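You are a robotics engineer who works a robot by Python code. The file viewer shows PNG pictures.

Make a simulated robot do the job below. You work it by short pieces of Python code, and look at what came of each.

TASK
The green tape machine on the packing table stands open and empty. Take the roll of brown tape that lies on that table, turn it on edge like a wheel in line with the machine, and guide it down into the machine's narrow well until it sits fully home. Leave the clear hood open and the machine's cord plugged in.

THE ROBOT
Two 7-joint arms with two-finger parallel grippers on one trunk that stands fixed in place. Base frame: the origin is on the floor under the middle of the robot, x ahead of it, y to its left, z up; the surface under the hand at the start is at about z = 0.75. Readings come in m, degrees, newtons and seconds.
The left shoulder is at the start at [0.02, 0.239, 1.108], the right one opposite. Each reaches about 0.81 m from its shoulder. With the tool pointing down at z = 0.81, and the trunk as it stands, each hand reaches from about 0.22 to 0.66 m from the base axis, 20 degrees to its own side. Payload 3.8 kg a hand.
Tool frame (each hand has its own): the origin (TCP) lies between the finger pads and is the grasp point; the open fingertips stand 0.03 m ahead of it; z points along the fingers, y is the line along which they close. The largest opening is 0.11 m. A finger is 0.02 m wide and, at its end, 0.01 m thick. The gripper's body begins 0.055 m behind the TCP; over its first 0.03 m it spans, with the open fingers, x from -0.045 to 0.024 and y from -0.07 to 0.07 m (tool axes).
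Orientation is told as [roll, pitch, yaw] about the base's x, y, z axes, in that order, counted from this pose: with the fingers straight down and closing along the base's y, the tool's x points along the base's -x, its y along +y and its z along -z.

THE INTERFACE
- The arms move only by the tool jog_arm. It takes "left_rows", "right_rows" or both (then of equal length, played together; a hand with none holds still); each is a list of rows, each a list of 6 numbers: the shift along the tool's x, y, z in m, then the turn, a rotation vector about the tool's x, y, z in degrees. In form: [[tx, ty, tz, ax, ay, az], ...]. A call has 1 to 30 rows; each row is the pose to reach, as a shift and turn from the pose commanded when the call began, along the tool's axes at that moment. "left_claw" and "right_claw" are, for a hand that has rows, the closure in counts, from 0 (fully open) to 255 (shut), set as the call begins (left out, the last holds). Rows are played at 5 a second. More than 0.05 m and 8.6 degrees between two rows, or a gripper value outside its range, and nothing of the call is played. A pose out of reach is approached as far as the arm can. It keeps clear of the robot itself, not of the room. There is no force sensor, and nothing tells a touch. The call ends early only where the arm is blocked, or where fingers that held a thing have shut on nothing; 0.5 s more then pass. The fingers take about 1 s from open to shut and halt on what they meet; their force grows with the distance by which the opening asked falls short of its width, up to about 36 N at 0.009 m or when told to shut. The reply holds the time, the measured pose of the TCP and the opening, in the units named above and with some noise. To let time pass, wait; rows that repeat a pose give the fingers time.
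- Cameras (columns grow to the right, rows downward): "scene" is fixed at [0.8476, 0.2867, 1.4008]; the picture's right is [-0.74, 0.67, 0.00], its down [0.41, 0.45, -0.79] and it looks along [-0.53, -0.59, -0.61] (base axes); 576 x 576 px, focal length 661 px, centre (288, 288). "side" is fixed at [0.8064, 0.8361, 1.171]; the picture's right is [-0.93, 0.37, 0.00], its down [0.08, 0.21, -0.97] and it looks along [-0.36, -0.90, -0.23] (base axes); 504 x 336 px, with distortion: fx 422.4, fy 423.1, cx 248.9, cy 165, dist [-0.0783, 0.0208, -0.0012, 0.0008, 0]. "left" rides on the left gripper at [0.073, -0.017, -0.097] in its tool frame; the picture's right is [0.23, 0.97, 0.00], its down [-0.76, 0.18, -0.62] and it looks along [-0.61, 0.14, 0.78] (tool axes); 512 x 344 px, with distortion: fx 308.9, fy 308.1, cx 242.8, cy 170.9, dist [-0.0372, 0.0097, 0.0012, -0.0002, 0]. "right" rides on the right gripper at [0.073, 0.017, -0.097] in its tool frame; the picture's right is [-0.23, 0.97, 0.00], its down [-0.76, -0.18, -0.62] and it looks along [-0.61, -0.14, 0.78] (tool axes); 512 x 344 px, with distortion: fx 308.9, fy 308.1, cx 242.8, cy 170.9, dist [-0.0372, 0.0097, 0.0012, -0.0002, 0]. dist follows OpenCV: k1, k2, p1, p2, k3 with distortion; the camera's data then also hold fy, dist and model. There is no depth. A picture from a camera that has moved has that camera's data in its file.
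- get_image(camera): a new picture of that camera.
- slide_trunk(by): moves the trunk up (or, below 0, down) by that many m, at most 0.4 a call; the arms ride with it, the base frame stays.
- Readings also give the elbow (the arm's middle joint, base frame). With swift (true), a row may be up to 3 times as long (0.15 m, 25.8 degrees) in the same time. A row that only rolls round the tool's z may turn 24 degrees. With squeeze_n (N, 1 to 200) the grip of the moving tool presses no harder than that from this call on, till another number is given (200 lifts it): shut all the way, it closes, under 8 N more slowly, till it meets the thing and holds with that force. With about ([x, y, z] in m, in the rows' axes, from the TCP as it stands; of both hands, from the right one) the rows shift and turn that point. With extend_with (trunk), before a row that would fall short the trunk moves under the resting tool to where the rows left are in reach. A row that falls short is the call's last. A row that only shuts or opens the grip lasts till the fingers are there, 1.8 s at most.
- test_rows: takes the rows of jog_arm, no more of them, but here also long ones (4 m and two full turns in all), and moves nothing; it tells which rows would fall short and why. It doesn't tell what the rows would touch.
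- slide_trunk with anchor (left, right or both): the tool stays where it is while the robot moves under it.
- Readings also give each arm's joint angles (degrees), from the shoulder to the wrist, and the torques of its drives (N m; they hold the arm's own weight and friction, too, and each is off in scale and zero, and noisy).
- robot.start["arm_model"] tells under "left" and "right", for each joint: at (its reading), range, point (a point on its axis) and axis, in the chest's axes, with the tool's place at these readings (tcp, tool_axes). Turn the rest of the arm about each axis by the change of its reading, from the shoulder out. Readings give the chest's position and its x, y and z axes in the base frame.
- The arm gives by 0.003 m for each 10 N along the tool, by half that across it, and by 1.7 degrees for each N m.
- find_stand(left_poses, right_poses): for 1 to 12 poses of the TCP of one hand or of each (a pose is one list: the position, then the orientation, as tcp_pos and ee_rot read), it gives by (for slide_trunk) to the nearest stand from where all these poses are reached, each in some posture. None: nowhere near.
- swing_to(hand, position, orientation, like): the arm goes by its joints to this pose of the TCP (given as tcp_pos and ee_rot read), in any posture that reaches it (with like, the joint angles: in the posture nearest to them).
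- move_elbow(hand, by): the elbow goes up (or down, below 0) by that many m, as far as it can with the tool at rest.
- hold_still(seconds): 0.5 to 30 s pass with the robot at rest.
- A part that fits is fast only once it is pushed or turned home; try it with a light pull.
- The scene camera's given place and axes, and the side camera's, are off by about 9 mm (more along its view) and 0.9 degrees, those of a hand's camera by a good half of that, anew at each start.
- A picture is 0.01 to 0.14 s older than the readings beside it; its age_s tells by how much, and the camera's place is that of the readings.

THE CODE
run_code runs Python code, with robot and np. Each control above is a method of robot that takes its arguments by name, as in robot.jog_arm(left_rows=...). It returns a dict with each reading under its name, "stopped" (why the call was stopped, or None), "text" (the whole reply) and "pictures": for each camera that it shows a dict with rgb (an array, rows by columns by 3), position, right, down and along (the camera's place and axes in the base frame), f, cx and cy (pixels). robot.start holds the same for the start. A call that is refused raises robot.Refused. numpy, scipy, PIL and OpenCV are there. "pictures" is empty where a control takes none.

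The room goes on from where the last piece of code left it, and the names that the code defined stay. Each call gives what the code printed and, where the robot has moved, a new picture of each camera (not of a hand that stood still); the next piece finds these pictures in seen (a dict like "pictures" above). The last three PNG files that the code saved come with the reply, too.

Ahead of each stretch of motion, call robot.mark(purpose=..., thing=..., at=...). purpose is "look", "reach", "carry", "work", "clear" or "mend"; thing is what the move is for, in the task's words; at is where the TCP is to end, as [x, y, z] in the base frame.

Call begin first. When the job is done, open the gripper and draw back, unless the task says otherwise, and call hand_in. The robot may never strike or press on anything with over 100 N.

Request:
begin()

```text
The code runs in /workdir/runs/start0.
t: 0.0
left_tcp_pos: [0.4868, -0.0187, 1.0826]
left_ee_rot: [-0.1, 0.1, 0.0]
left_opening: 0.1098
left_joint angles: [94.9, -0.1, -64.4, 64.2, 82.9, -115.2, 63.8]
left_joint torques: [17.95, 0.09, 5.2, 1.3, -0.02, 0.02, -0.04]
left_elbow: [0.3406, 0.2122, 1.1496]
right_tcp_pos: [0.3052, -0.4519, 1.0714]
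right_ee_rot: [0.0, 0.0, 0.1]
right_opening: 0.11
right_joint angles: [4.1, 97.5, 19.2, 114.3, 107.1, -107.8, 28.0]
right_joint torques: [3.58, 18.12, 8.54, -0.15, 0.06, 0.03, -0.06]
right_elbow: [0.0435, -0.5579, 1.1604]
trunk travel left (down, up): [-0.205, 0.365]
chest position: [0.0002, -0.0, 1.1086]
chest axes: [[1.0, 0.0002, 0.0], [-0.0002, 1.0, 0.0], [0.0, 0.0, 1.0]]
at 0 s; pictures: scene, right, left, side
```

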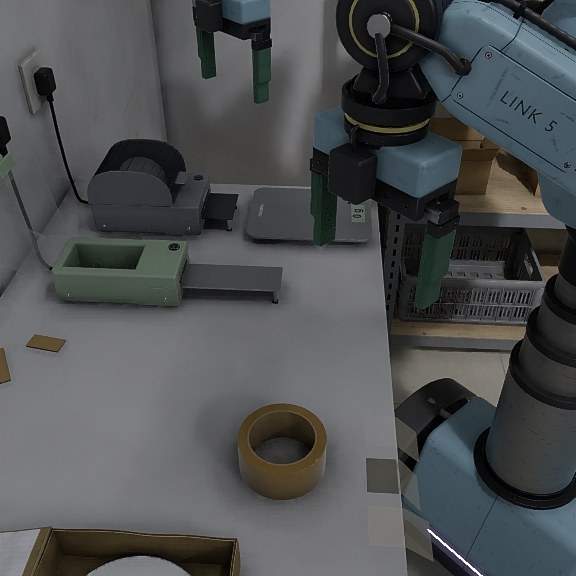

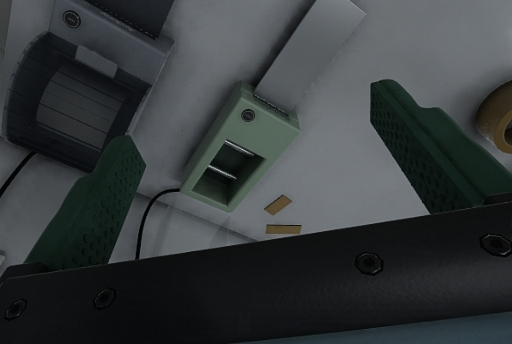

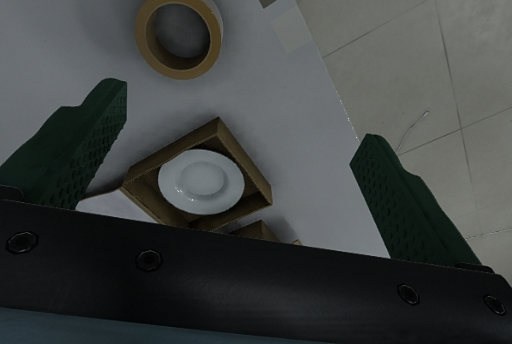

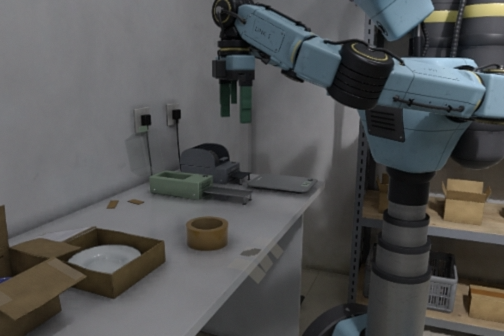

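```python
from PIL import Image
import cv2, os
print(os.getcwd(), os.listdir('.'))
S=robot.start
print(S.keys())
for k,p in S['pictures'].items():
    print(k,{a:(b if a!='rgb' else b.shape) for a,b in p.items()})
print(S['arm_model'])
def crop(p,box,scale,name,gain=1.0):
    im=p['rgb'] if isinstance(p,dict) else p
    x0,y0,x1,y1=box
    c=im[y0:y1,x0:x1]
    c=cv2.resize(c,None,fx=scale,fy=scale,interpolation=cv2.INTER_CUBIC)
    c=np.clip(c.astype(float)*gain,0,255).astype(np.uint8)
    Image.fromarray(c).save(name)
P=S['pictures']
crop(P['scene'],(0,130,300,330),4,'a.png',1.5)
crop(P['right'],(130,50,340,270),5,'b.png',1.8)
crop(P['side'],(120,130,280,270),6,'c.png',1.4)
```

```text
/workdir/runs/start0 ['now.json', '.link', '.new', '.mark', '.shown', 'printed.txt', 'pics']
dict_keys(['stopped', 'text', 't', 'left_tcp_pos', 'left_ee_rot', 'left_opening', 'left_joint angles', 'left_joint torques', 'left_elbow', 'right_tcp_pos', 'right_ee_rot', 'right_opening', 'right_joint angles', 'right_joint torques', 'right_elbow', 'trunk travel left (down, up)', 'chest position', 'chest axes', 'pictures', 'arm_model'])
scene {'position': array([0.8476, 0.2867, 1.4008]), 'right': array([-0.7407,  0.6718,  0.    ]), 'down': array([ 0.408 ,  0.4498, -0.7945]), 'along': array([-0.5338, -0.5885, -0.6073]), 'f': 660.9, 'cx': 288.0, 'cy': 288.0, 'age_s': 0.024, 'rgb': (576, 576, 3)}
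right {'position': array([ 0.2327, -0.4318,  1.1687]), 'right': array([2.274e-01, 9.738e-01, 6.000e-04]), 'down': array([ 0.761 , -0.178 ,  0.6238]), 'along': array([ 0.6076, -0.1414, -0.7816]), 'f': 308.9, 'cx': 242.8, 'cy': 170.9, 'fy': 308.1, 'dist': array([-0.0372,  0.0097,  0.0012, -0.0002,  0.    ]), 'model': 'radial', 'age_s': 0.04, 'rgb': (344, 512, 3)}
left {'position': array([ 0.4127, -0.0351,  1.1792]), 'right': array([-2.283e-01,  9.736e-01, -7.000e-04]), 'down': array([0.7619, 0.1792, 0.6224]), 'along': array([ 0.6061,  0.1416, -0.7827]), 'f': 308.9, 'cx': 242.8, 'cy': 170.9, 'fy': 308.1, 'dist': array([-0.0372,  0.0097,  0.0012, -0.0002,  0.    ]), 'model': 'radial', 'age_s': 0.047, 'rgb': (344, 512, 3)}
side {'position': array([0.8064, 0.8361, 1.171 ]), 'right': array([-0.9288,  0.3707,  0.    ]), 'down': array([ 0.0843,  0.2112, -0.9738]), 'along': array([-0.361 , -0.9044, -0.2274]), 'f': 422.4, 'cx': 248.9, 'cy': 165.0, 'fy': 423.1, 'dist': array([-0.0783,  0.0208, -0.0012,  0.0008,  0.    ]), 'model': 'radial', 'age_s': 0.045, 'rgb': (336, 504, 3)}
{'left': {'at': [94.86, -0.06, -64.37, 64.16, 82.95, -115.17, 63.81], 'range': [[-66.0, 170.0], [-23.0, 147.0], [-147.0, 147.0], [2.0, 144.0], [-164.0, 164.0], [-115.0, 115.0], [-172.0, 172.0]], 'point': [[0.02, 0.1698, 0.0], [0.02, 0.2388, 0.0], [0.1164, 0.2387, 0.0082], [0.3401, 0.2118, 0.0401], [0.4053, 0.1461, 0.0772], [0.4863, -0.0182, 0.1632], [0.4863, -0.0182, 0.1082]], 'axis': [[0.0, -1.0, 0.0], [-0.0848, 0.0, 0.9964], [-0.9964, 0.001, -0.0848], [0.076, -0.4325, -0.8984], [-0.4005, 0.8119, -0.4248], [-0.8969, -0.4422, 0.0004], [0.0006, -0.0003, 1.0]], 'slides': [False, False, False, False, False, False, False], 'tcp': [0.4862, -0.0182, -0.0268], 'tool_axes': [[-1.0, -0.0011, 0.0006], [-0.0011, 1.0, 0.0003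], [-0.0006, 0.0003, -1.0]]}, 'right': {'at': [4.14, 97.53, 19.24, 114.26, 107.15, -107.8, 28.0], 'range': [[-66.0, 170.0], [-23.0, 147.0], [-147.0, 147.0], [2.0, 144.0], [-164.0, 164.0], [-115.0, 115.0], [-172.0, 172.0]], 'point': [[0.02, -0.1698, 0.0], [0.02, -0.2388, 0.0], [0.0191, -0.3347, 0.0126], [0.0441, -0.5572, 0.0538], [0.1351, -0.5408, 0.0912], [0.3053, -0.4504, 0.1531], [0.3053, -0.4504, 0.0981]], 'axis': [[0.0, -1.0, 0.0], [-0.9974, 0.0, -0.0722], [-0.0095, -0.9914, 0.1307], [-0.3963, 0.1238, 0.9097], [0.8409, 0.4467, 0.3056], [0.469, -0.8832, 0.0004], [0.0001, -0.0004, -1.0]], 'slides': [False, False, False, False, False, False, False], 'tcp': [0.3053, -0.4505, -0.0369], 'tool_axes': [[-1.0, 0.0006, -0.0001], [0.0006, 1.0, -0.0004], [0.0001, -0.0004, -1.0]]}}
at 0 s; pictures: a.png, b.png, c.png
```

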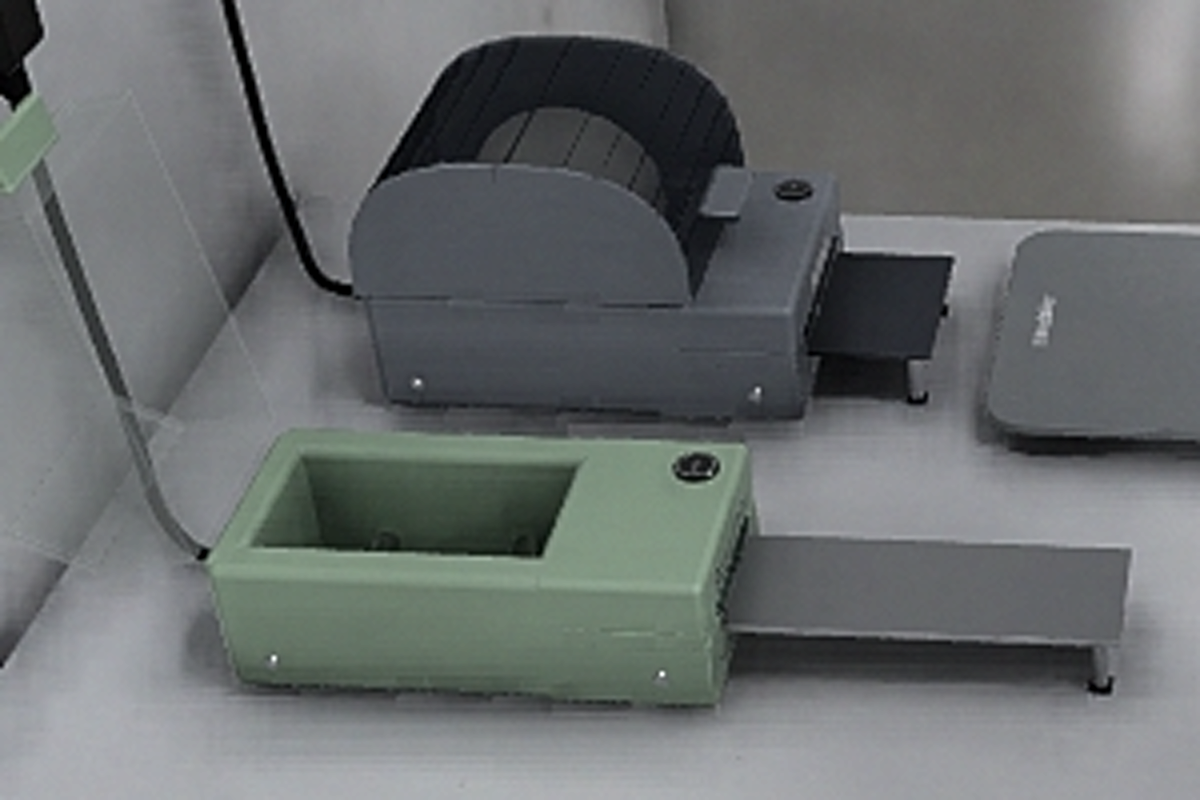

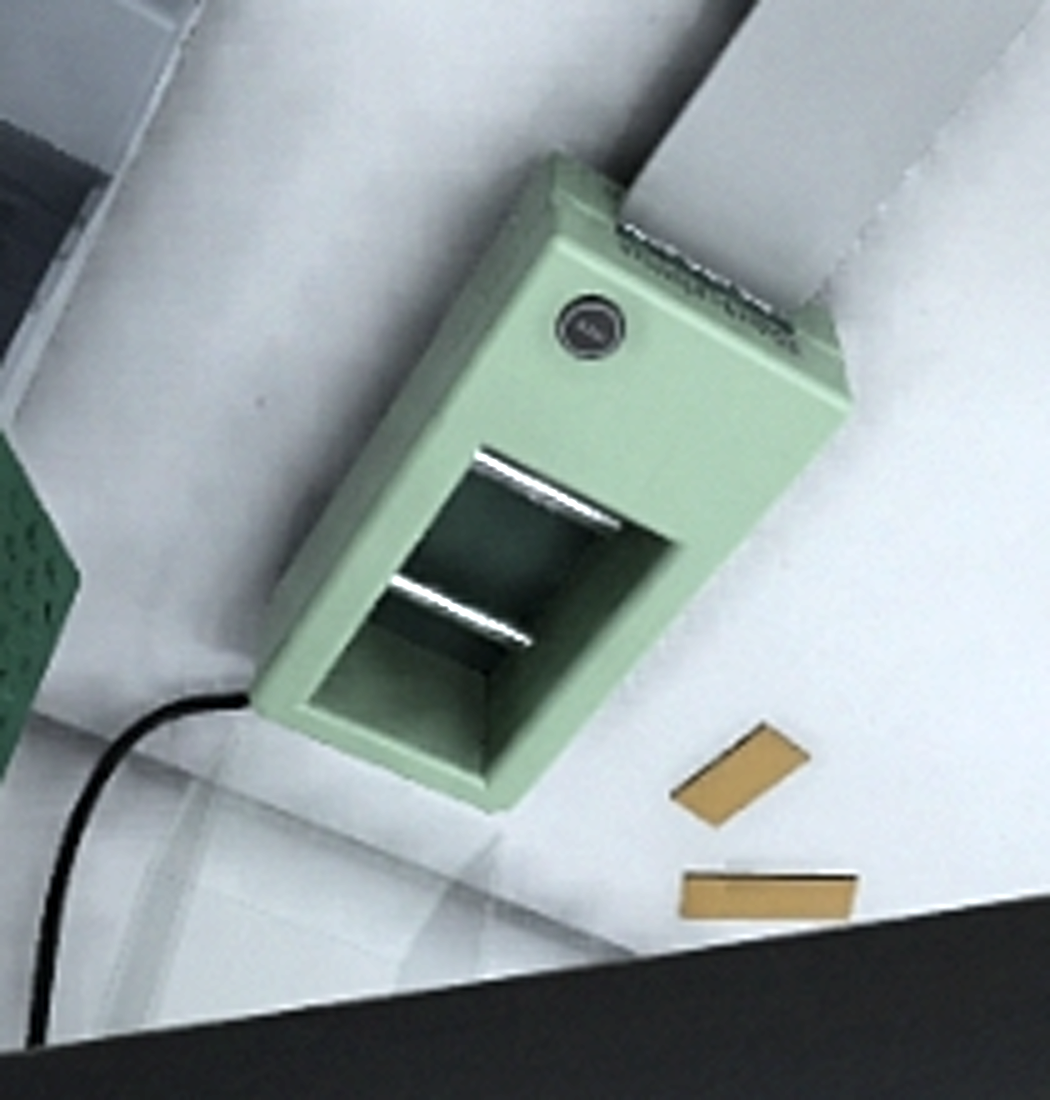

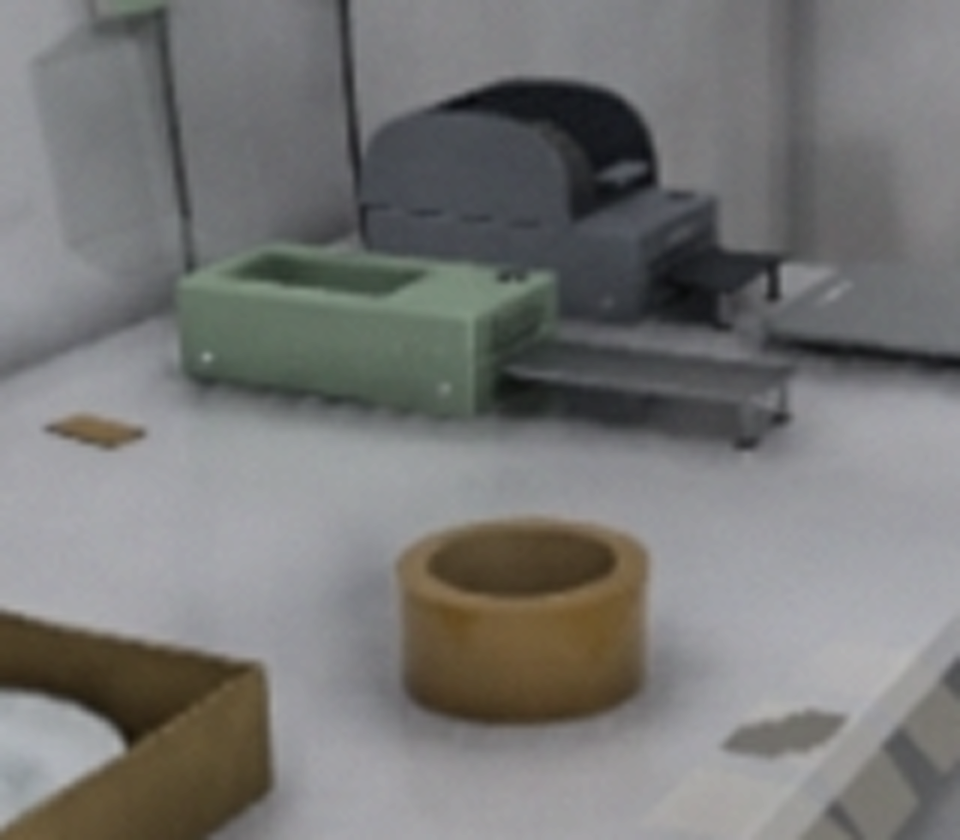

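```python
from scipy.spatial.transform import Rotation as Rot
from scipy.optimize import least_squares
def grab(cam,n=6):
    ims=[]
    for i in range(n):
        r=robot.get_image(camera=cam)
        p=r['pictures'][cam]; ims.append(p['rgb'].astype(float))
    q=dict(p); q['rgb']=np.mean(ims,0); q['reading']={k:v for k,v in r.items() if k not in('pictures','text')}
    return q
A0={c:grab(c) for c in ['scene','side','left','right']}
print(A0['left']['reading'])
for c in A0: print(c,A0[c]['position'],A0[c]['right'],A0[c]['down'],A0[c]['along'])
def crop(p,box,scale,name,gain=1.0,grid=0,pts=None,lines=None):
    im=p['rgb'] if isinstance(p,dict) else p
    x0,y0,x1,y1=box
    c=im[y0:y1,x0:x1].astype(np.float32)
    c=cv2.resize(c,None,fx=scale,fy=scale,interpolation=cv2.INTER_CUBIC)
    c=np.ascontiguousarray(np.clip(c*gain,0,255).astype(np.uint8))
    T=lambda u,v:((u-x0+.5)*scale-.5,(v-y0+.5)*scale-.5)
    if grid:
        for u in range((x0//grid+1)*grid,x1,grid):
            X=int(round(T(u,0)[0])); cv2.line(c,(X,0),(X,10),(255,255,0),1); cv2.putText(c,str(u),(X+2,22),0,0.4,(255,255,0),1)
        for v in range((y0//grid+1)*grid,y1,grid):
            Y=int(round(T(0,v)[1])); cv2.line(c,(0,Y),(10,Y),(255,255,0),1); cv2.putText(c,str(v),(12,Y+4),0,0.4,(255,255,0),1)
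    if pts is not None:
        for u,v in pts:
            X,Y=T(u,v); cv2.circle(c,(int(round(X*16)),int(round(Y*16))),24,(255,0,0),-1,cv2.LINE_AA,4)
    if lines is not None:
        for L in lines:
            q=np.array([T(u,v) for u,v in L])
            cv2.polylines(c,[np.round(q*16).astype(np.int32)],False,(255,0,0),1,cv2.LINE_AA,4)
    Image.fromarray(c).save(name)
crop(A0['scene'],(220,390,345,515),8,'a.png',1.6,10)
crop(A0['left'],(120,0,240,100),8,'b.png',2,10)
crop(A0['scene'],(45,225,205,320),8,'c.png',1.6,10)
```

```text
{'stopped': None, 'taken': ''}
scene [0.8476 0.2867 1.4008] [-0.7407  0.6718  0.    ] [ 0.408   0.4498 -0.7945] [-0.5338 -0.5885 -0.6073]
side [0.8064 0.8361 1.171 ] [-0.9288  0.3707  0.    ] [ 0.0843  0.2112 -0.9738] [-0.361  -0.9044 -0.2274]
left [ 0.4127 -0.0351  1.1792] [-2.283e-01  9.736e-01 -7.000e-04] [0.7619 0.1792 0.6224] [ 0.6061  0.1416 -0.7827]
right [ 0.2327 -0.4318  1.1687] [2.274e-01 9.738e-01 6.000e-04] [ 0.761  -0.178   0.6238] [ 0.6076 -0.1414 -0.7816]
at 0 s; pictures: a.png, b.png, c.png
```

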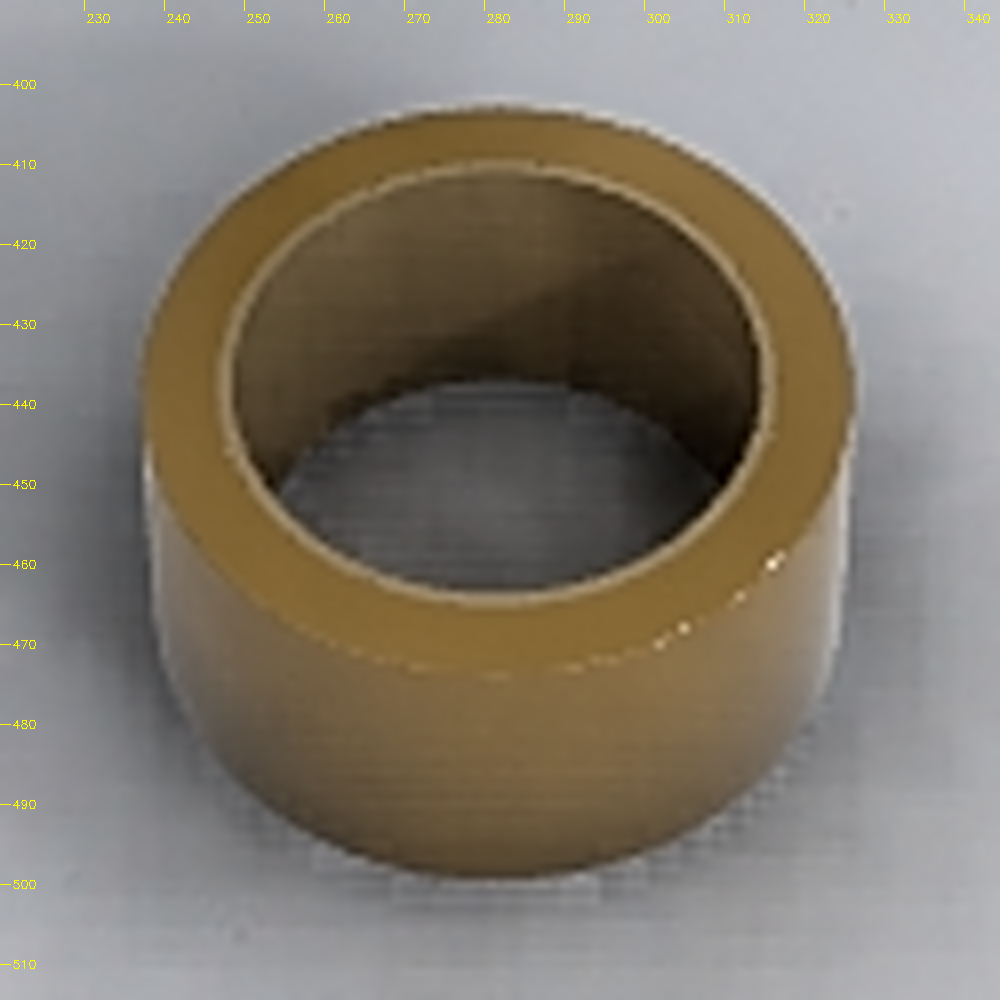

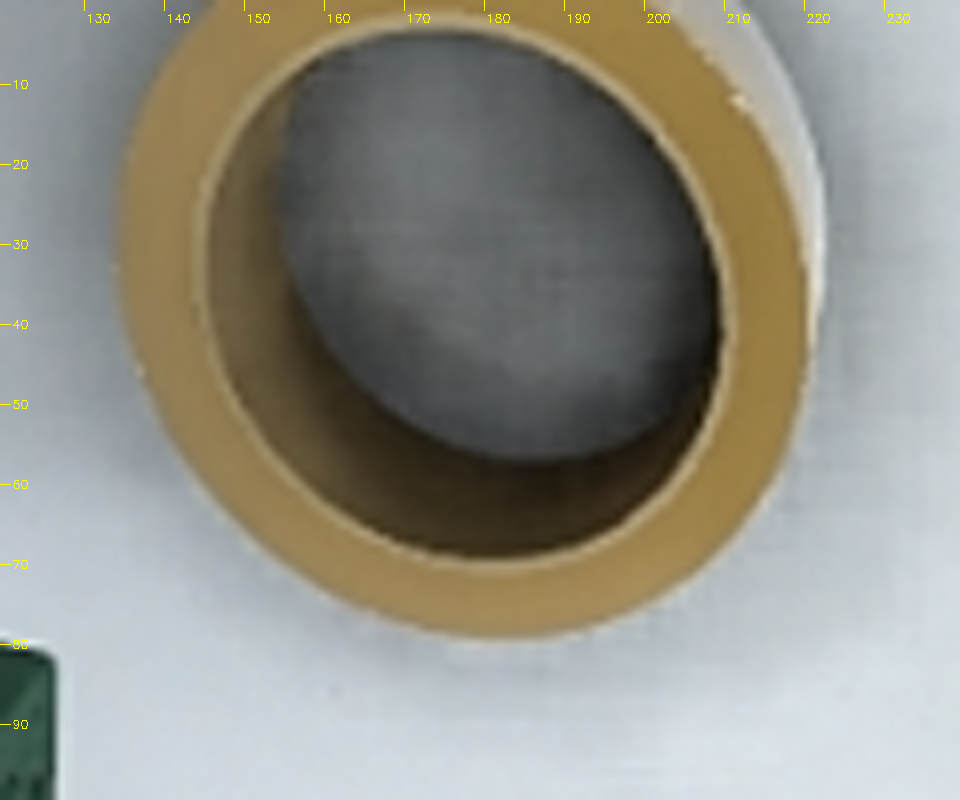

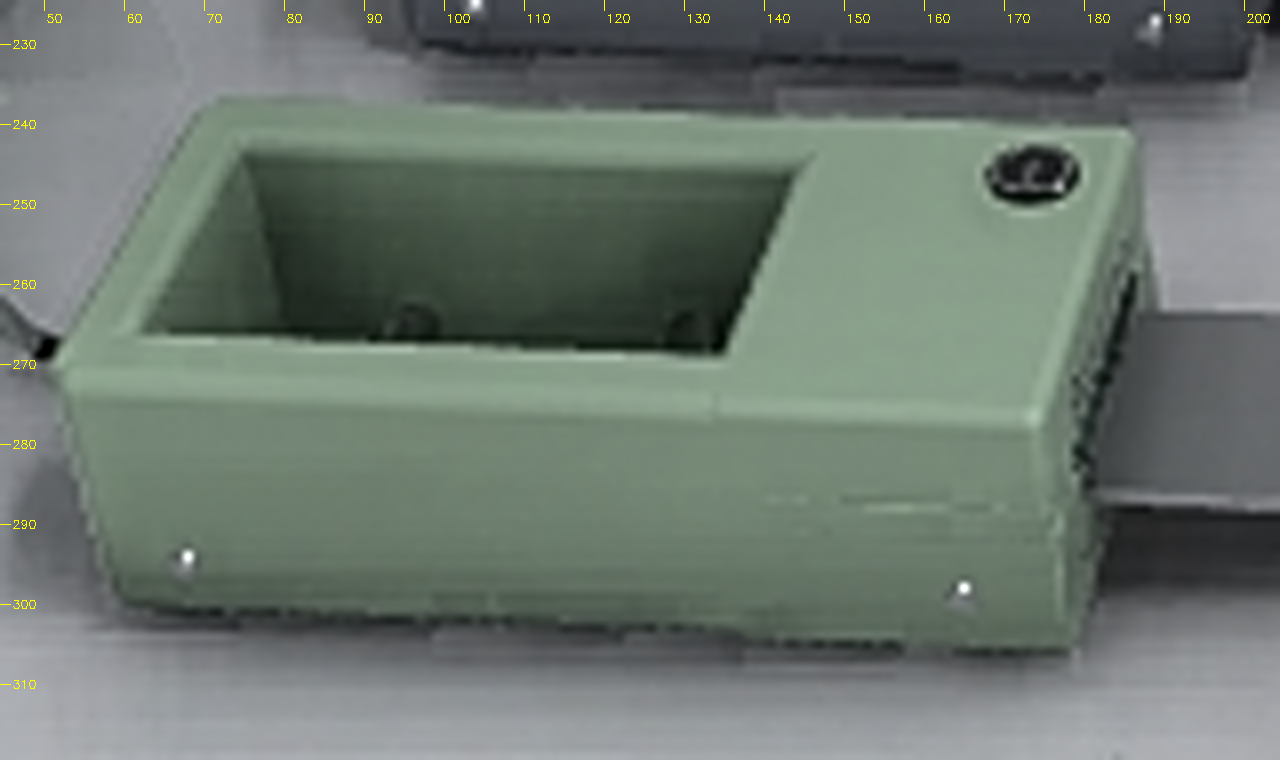

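```python
crop(A0['right'],(170,70,310,245),7,'a.png',1.7,10)
crop(A0['side'],(100,160,260,260),8,'b.png',1.5,10)
crop(A0['scene'],(0,100,130,400),4,'c.png',1.5,10)
```

```text
at 0 s; pictures: a.png, b.png, c.png
```

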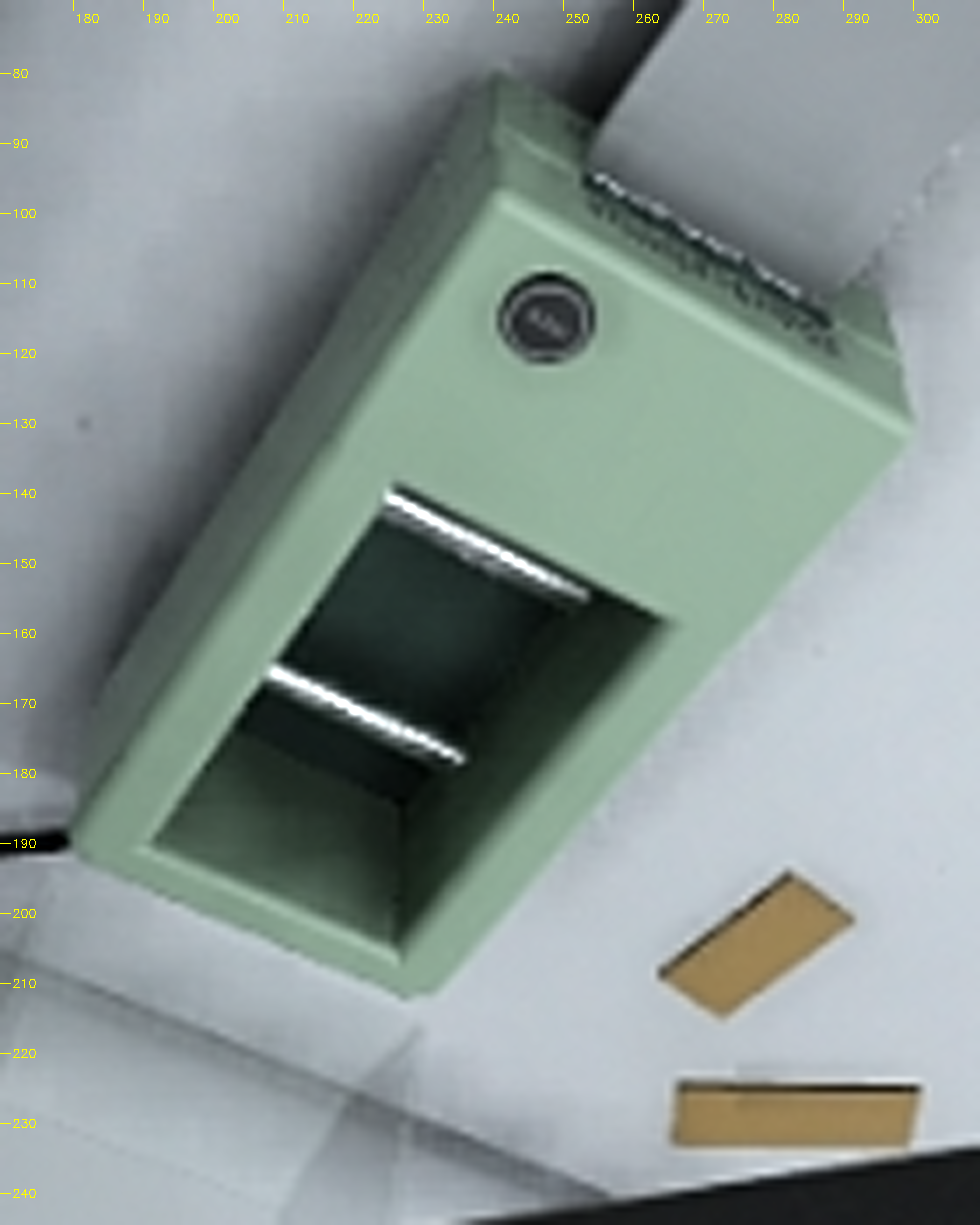

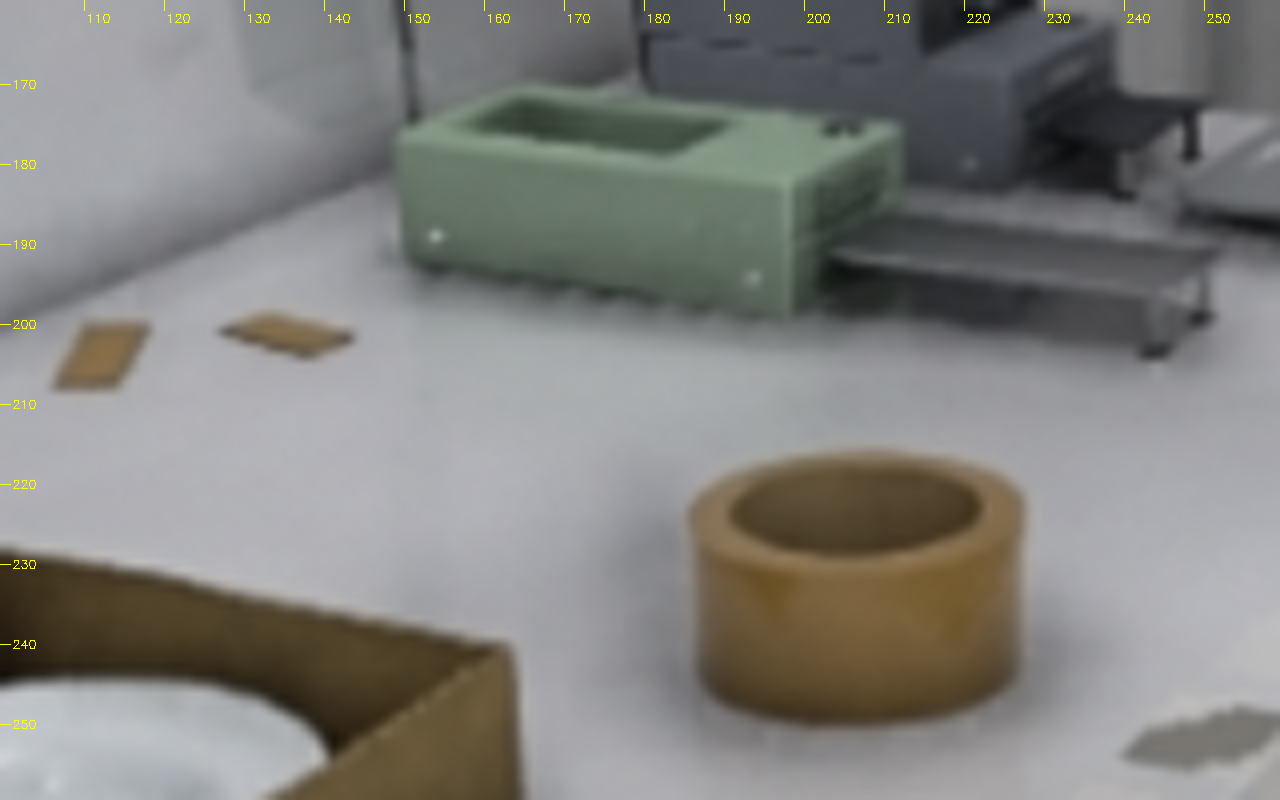

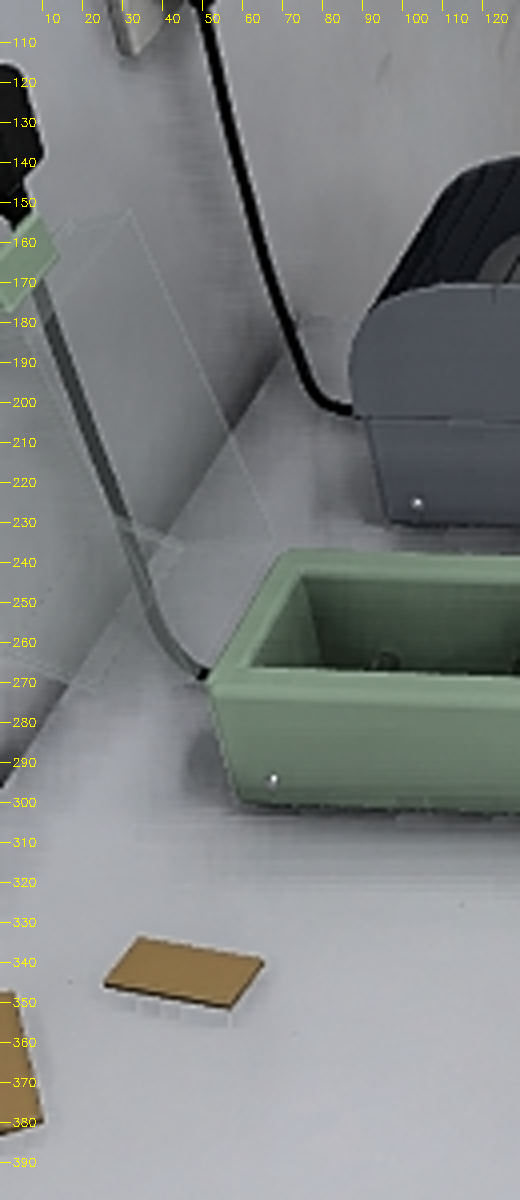

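```python
def camR(p):
    M=np.array([p['right'],p['down'],p['along']]).T
    U,_,Vt=np.linalg.svd(M); return U@Vt
def KD(p):
    K=np.array([[p['f'],0,p['cx']],[0,p.get('fy',p['f']),p['cy']],[0,0,1.]])
    return K,np.array(p.get('dist',np.zeros(5)),float)
def pose(p,d=None):
    R=camR(p); t=np.array(p['position'],float)
    if d is not None:
        t=t+R@d[:3]; R=R@Rot.from_rotvec(d[3:6]).as_matrix()
    return R,t
def proj(p,X,d=None):
    R,t=pose(p,d); X=np.atleast_2d(X); c=(X-t)@R
    K,D=KD(p); x=c[:,0]/c[:,2]; y=c[:,1]/c[:,2]; r2=x*x+y*y
    k=1+D[0]*r2+D[1]*r2*r2+D[4]*r2**3
    xd=x*k+2*D[2]*x*y+D[3]*(r2+2*x*x); yd=y*k+D[2]*(r2+2*y*y)+2*D[3]*x*y
    return np.stack([K[0,0]*xd+K[0,2],K[1,1]*yd+K[1,2]],1)
def ray(p,uv,d=None):
    R,t=pose(p,d); K,D=KD(p)
    n=cv2.undistortPoints(np.array(uv,float).reshape(-1,1,2),K,D).reshape(-1,2)
    v=np.c_[n,np.ones(len(n))]@R.T
    return t,v/np.linalg.norm(v,axis=1,keepdims=True)
def onz(p,uv,z,d=None):
    t,v=ray(p,uv,d); return t+v*((z-t[2])/v[:,2])[:,None]
def tri(obs,D={}):
    A=np.zeros((3,3));b=np.zeros(3);L=[]
    for c,p,uv in obs:
        t,v=ray(p,uv,D.get(c)); v=v[0]; M=np.eye(3)-np.outer(v,v); A+=M;b+=M@t;L.append((M,t))
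    X=np.linalg.solve(A,b); return X,[round(float(np.linalg.norm(M@(X-t))),4) for M,t in L]
np.set_printoptions(precision=4,suppress=True,linewidth=160)
def cu(box,s,X,Y): return (box[0]+(X+.5)/s-.5, box[1]+(Y+.5)/s-.5)
sc=lambda X,Y:cu((45,225),8,X,Y); rc=lambda X,Y:cu((170,70),7,X,Y); sd=lambda X,Y:cu((100,160),8,X,Y); s2=lambda X,Y:cu((0,100),4,X,Y)
LM={
'w_back_far':{'scene':sc(243,150),'right':rc(148,846),'side':sd(515,95)},
'w_front_far':{'scene':sc(810,167),'right':rc(394,482),'side':sd(735,120)},
'w_front_near':{'scene':sc(724,357),'right':rc(673,622),'side':sd(668,157)},
'w_back_near':{'scene':sc(137,334),'right':rc(400,959),'side':sd(450,128)},
'button':{'scene':sc(1032,174),'right':rc(547,318),'side':sd(842,128)},
'top_front_near':{'scene':sc(1036,417),'right':rc(908,430),'side':sd(790,180)},
'top_front_far':{'scene':sc(1131,131),'right':rc(503,195),'side':sd(897,124)},
'c1':{'scene':s2(139,937),'right':rc(658,973),'side':sd(268,313)},
'c2':{'scene':s2(265,961),'right':rc(789,871),'side':sd(357,337)},
'c3':{'scene':s2(230,1008),'right':rc(855,919),'side':sd(308,358)},
'c4':{'scene':s2(104,985),'right':rc(723,1021),'side':sd(218,331)},
'rolltop':{'scene':cu((220,390),8,498,381),'left':cu((120,0),8,465,300),'side':sd(856,506)},
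}
for k,o in LM.items(): print(k,*tri([(c,A0[c],uv) for c,uv in o.items()]))
```

```text
w_back_far [ 0.5316 -0.5835  0.8198] [0.0201, 0.0066, 0.0241]
w_front_far [ 0.4525 -0.5051  0.8203] [0.0203, 0.0069, 0.0252]
w_front_near [ 0.4962 -0.4596  0.8201] [0.0174, 0.0057, 0.021]
w_back_near [ 0.5733 -0.5376  0.821 ] [0.0167, 0.0039, 0.0186]
button [ 0.421  -0.4685  0.8235] [0.0171, 0.0053, 0.0208]
top_front_near [ 0.4613 -0.4075  0.8198] [0.0157, 0.005, 0.0191]
top_front_far [ 0.3966 -0.4707  0.8223] [0.0169, 0.0054, 0.0209]
c1 [ 0.6538 -0.4906  0.7626] [0.0184, 0.0065, 0.0216]
c2 [ 0.6251 -0.4504  0.7615] [0.0176, 0.006, 0.0209]
c3 [ 0.6461 -0.436   0.7607] [0.0182, 0.0054, 0.0209]
c4 [ 0.675  -0.476   0.7623] [0.019, 0.0052, 0.0216]
rolltop [ 0.5314 -0.0866  0.8068] [0.0111, 0.0054, 0.0157]
at 0 s; pictures: none, as the robot has not moved
```

```python
def toolR(rpy): return Rot.from_euler('xyz',rpy,degrees=True).as_matrix()@np.diag([-1,1,-1.])
def rpy_of(R): return Rot.from_matrix(R@np.diag([-1,1,-1.])).as_euler('xyz',degrees=True)
def tips(r,h):
    R=toolR(r[h+'_ee_rot']);t=np.array(r[h+'_tcp_pos']);o=r[h+'_opening']/2
    out=[]
    for s in(-1,1):
        out.append(np.array([t+R@np.array([x,s*y,.03]) for x,y in[(-.01,o),(.01,o),(.01,o+.01),(-.01,o+.01),(-.01,o)]]))
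    return out
L=tips(S,'left')+tips(S,'right')
crop(A0['scene'],(295,180,475,320),6,'a.png',2,10,lines=[proj(A0['scene'],l) for l in L])
crop(A0['scene'],(180,10,290,120),8,'b.png',2,10,lines=[proj(A0['scene'],l) for l in L])
crop(A0['side'],(200,50,280,135),11,'c.png',2,10,lines=[proj(A0['side'],l) for l in L])
```

```text
at 0 s; pictures: a.png, b.png, c.png
```

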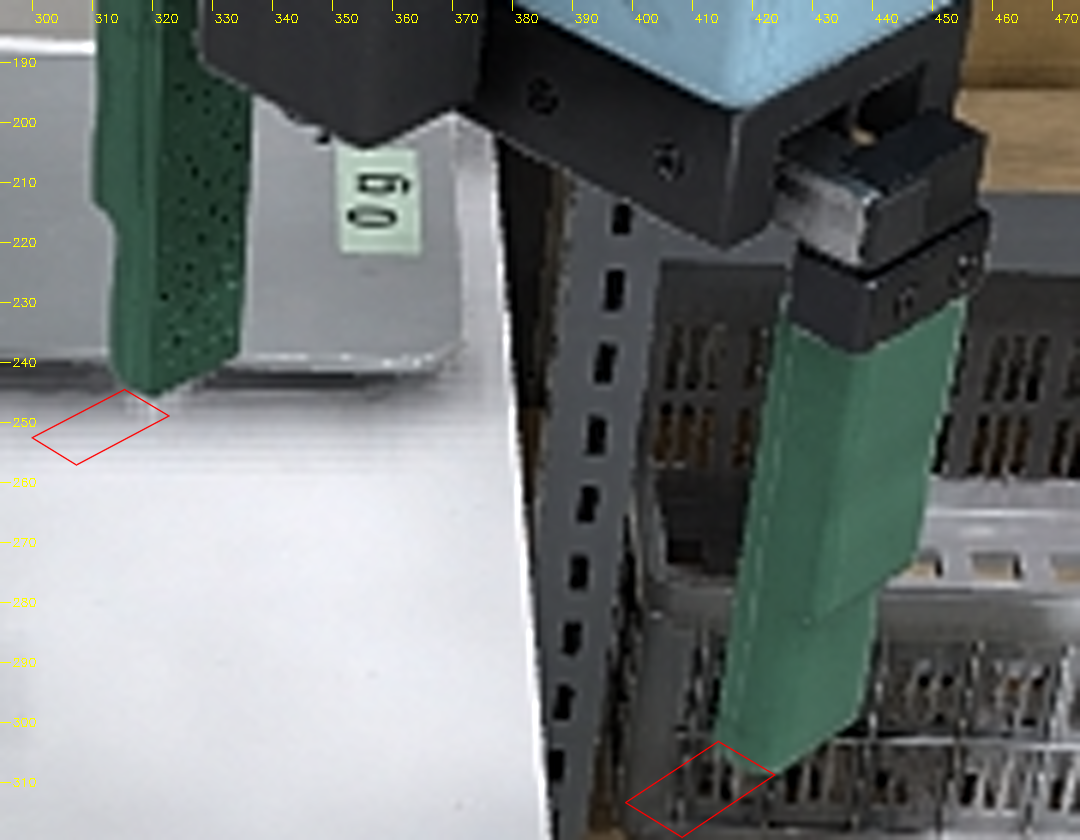

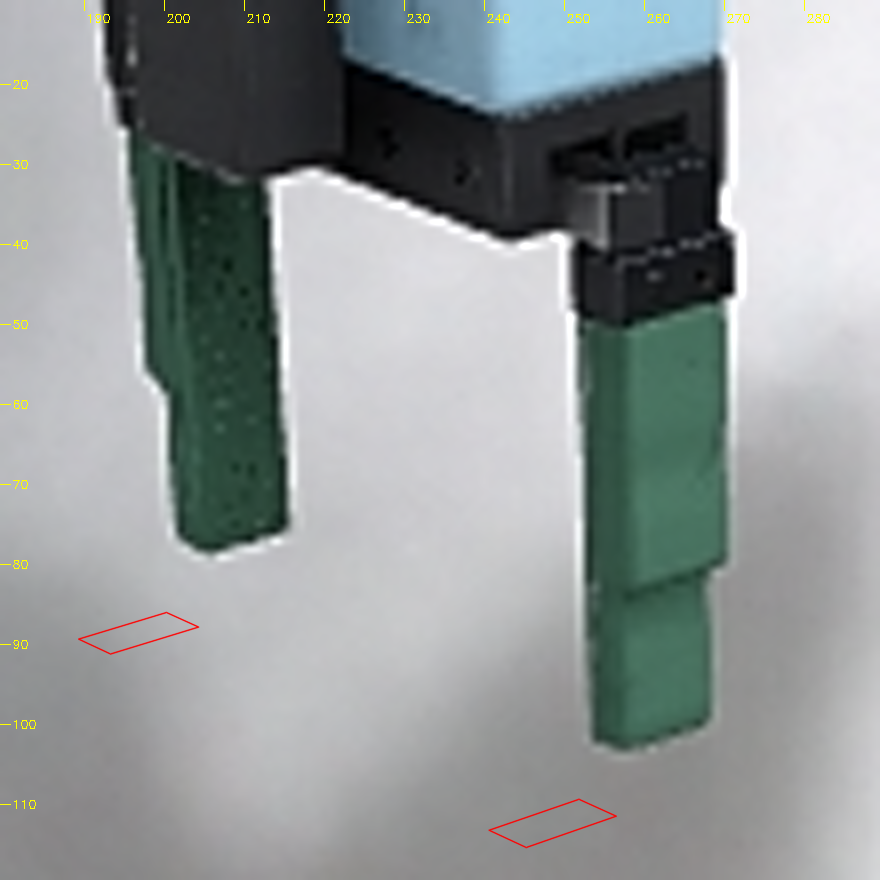

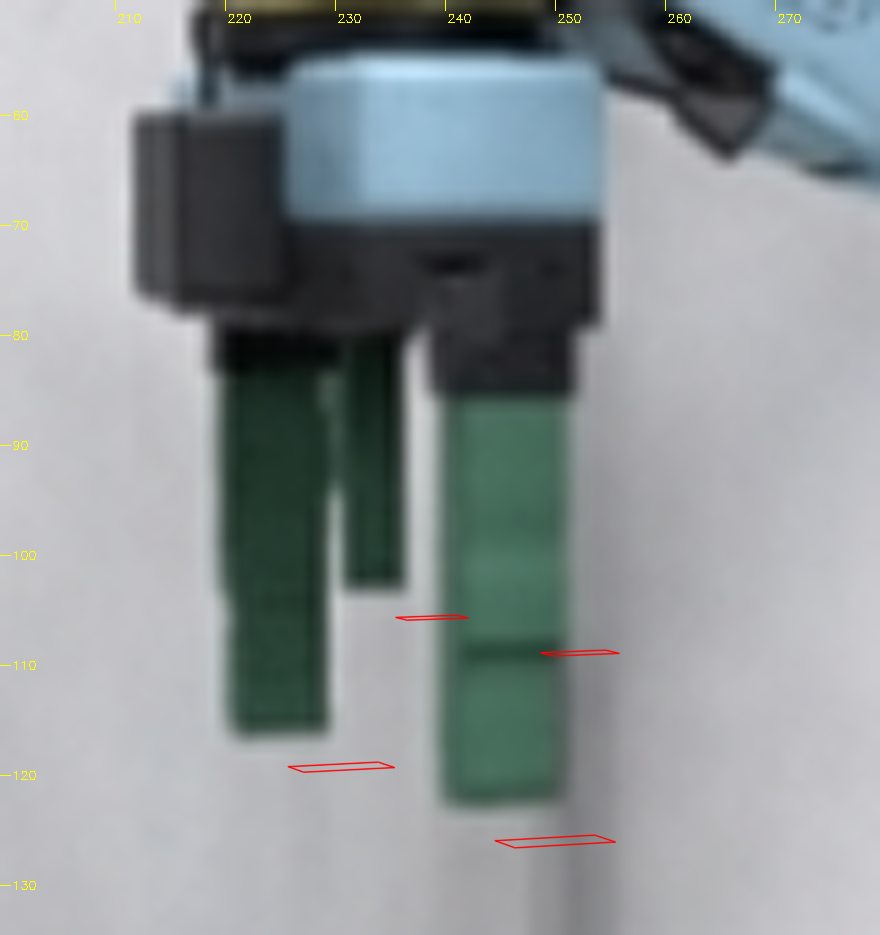

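```python
crop(A0['left'],(0,0,512,344),2,'a.png',2.2,20,lines=[proj(A0['left'],l) for l in L[:2]])
crop(A0['right'],(0,0,512,344),2,'b.png',2.2,20,lines=[proj(A0['right'],l) for l in L[2:]])
crop(A0['side'],(0,0,504,336),2,'c.png',1.5,20)
```

```text
at 0 s; pictures: a.png, b.png, c.png
```

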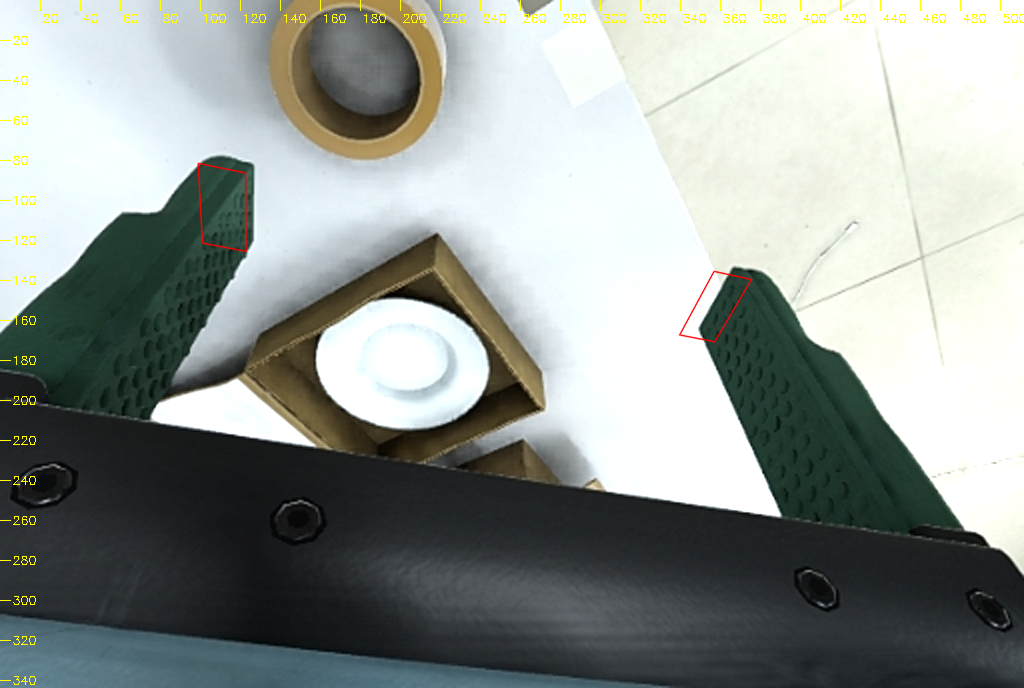

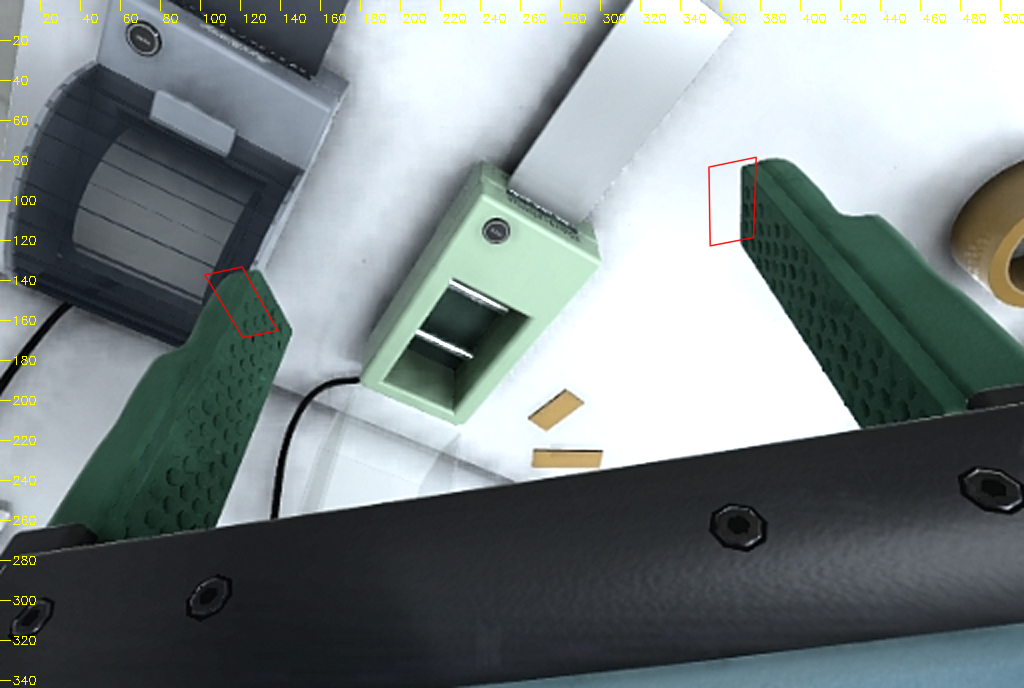

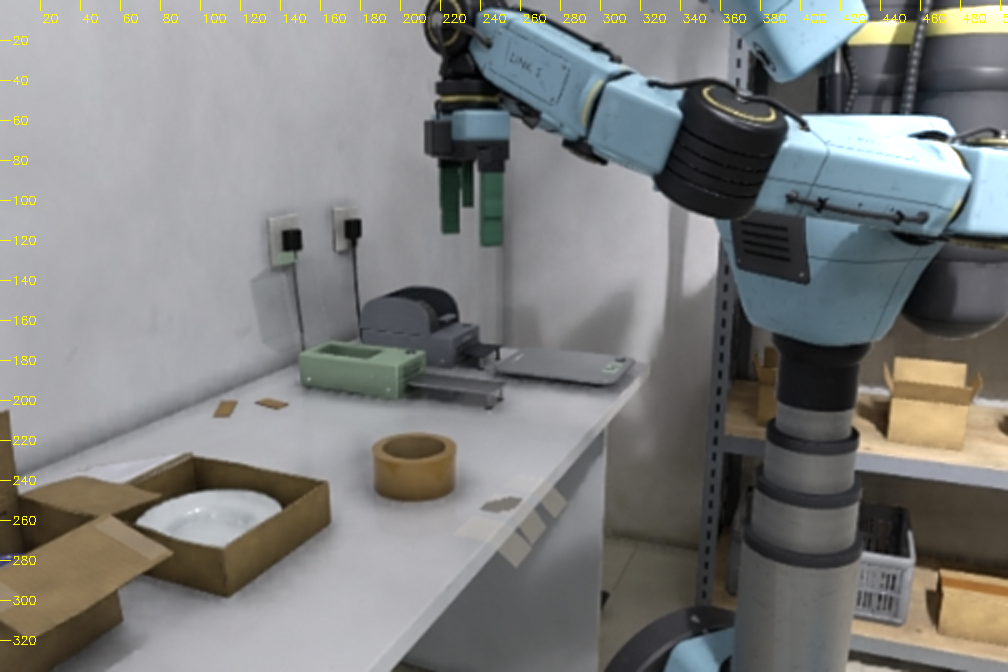

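```python
def multi(items,name,cols=2):
    ims=[]
    for it in items:
        crop(it[0],it[1],it[2],'tmp.jpg',*it[3:]); ims.append(np.array(Image.open('tmp.jpg')))
    H=max(i.shape[0] for i in ims);W=max(i.shape[1] for i in ims)
    rows=(len(ims)+cols-1)//cols
    o=np.zeros((H*rows,W*cols,3),np.uint8)
    for k,i in enumerate(ims): o[k//cols*H:k//cols*H+i.shape[0],k%cols*W:k%cols*W+i.shape[1]]=i
    Image.fromarray(o).save(name)
multi([(A0['left'],(85,70,145,130),8,2.5,10),(A0['left'],(335,120,395,180),8,2.5,10),(A0['right'],(100,120,160,180),8,2.5,10),(A0['right'],(355,70,415,130),8,2.5,10)],'a.png')
multi([(A0['right'],(452,70,512,160),8,2.,10),(A0['right'],(310,0,380,60),8,2.,10)],'b.png')
multi([(A0['scene'],(250,250,310,315),8,2.,10),(A0['scene'],(350,400,430,560),4,1.8,10),(A0['left'],(250,0,330,70),6,1.8,10),(A0['scene'],(190,520,260,576),8,2,10)],'c.png')
```

```text
at 0 s; pictures: a.png, b.png, c.png
```

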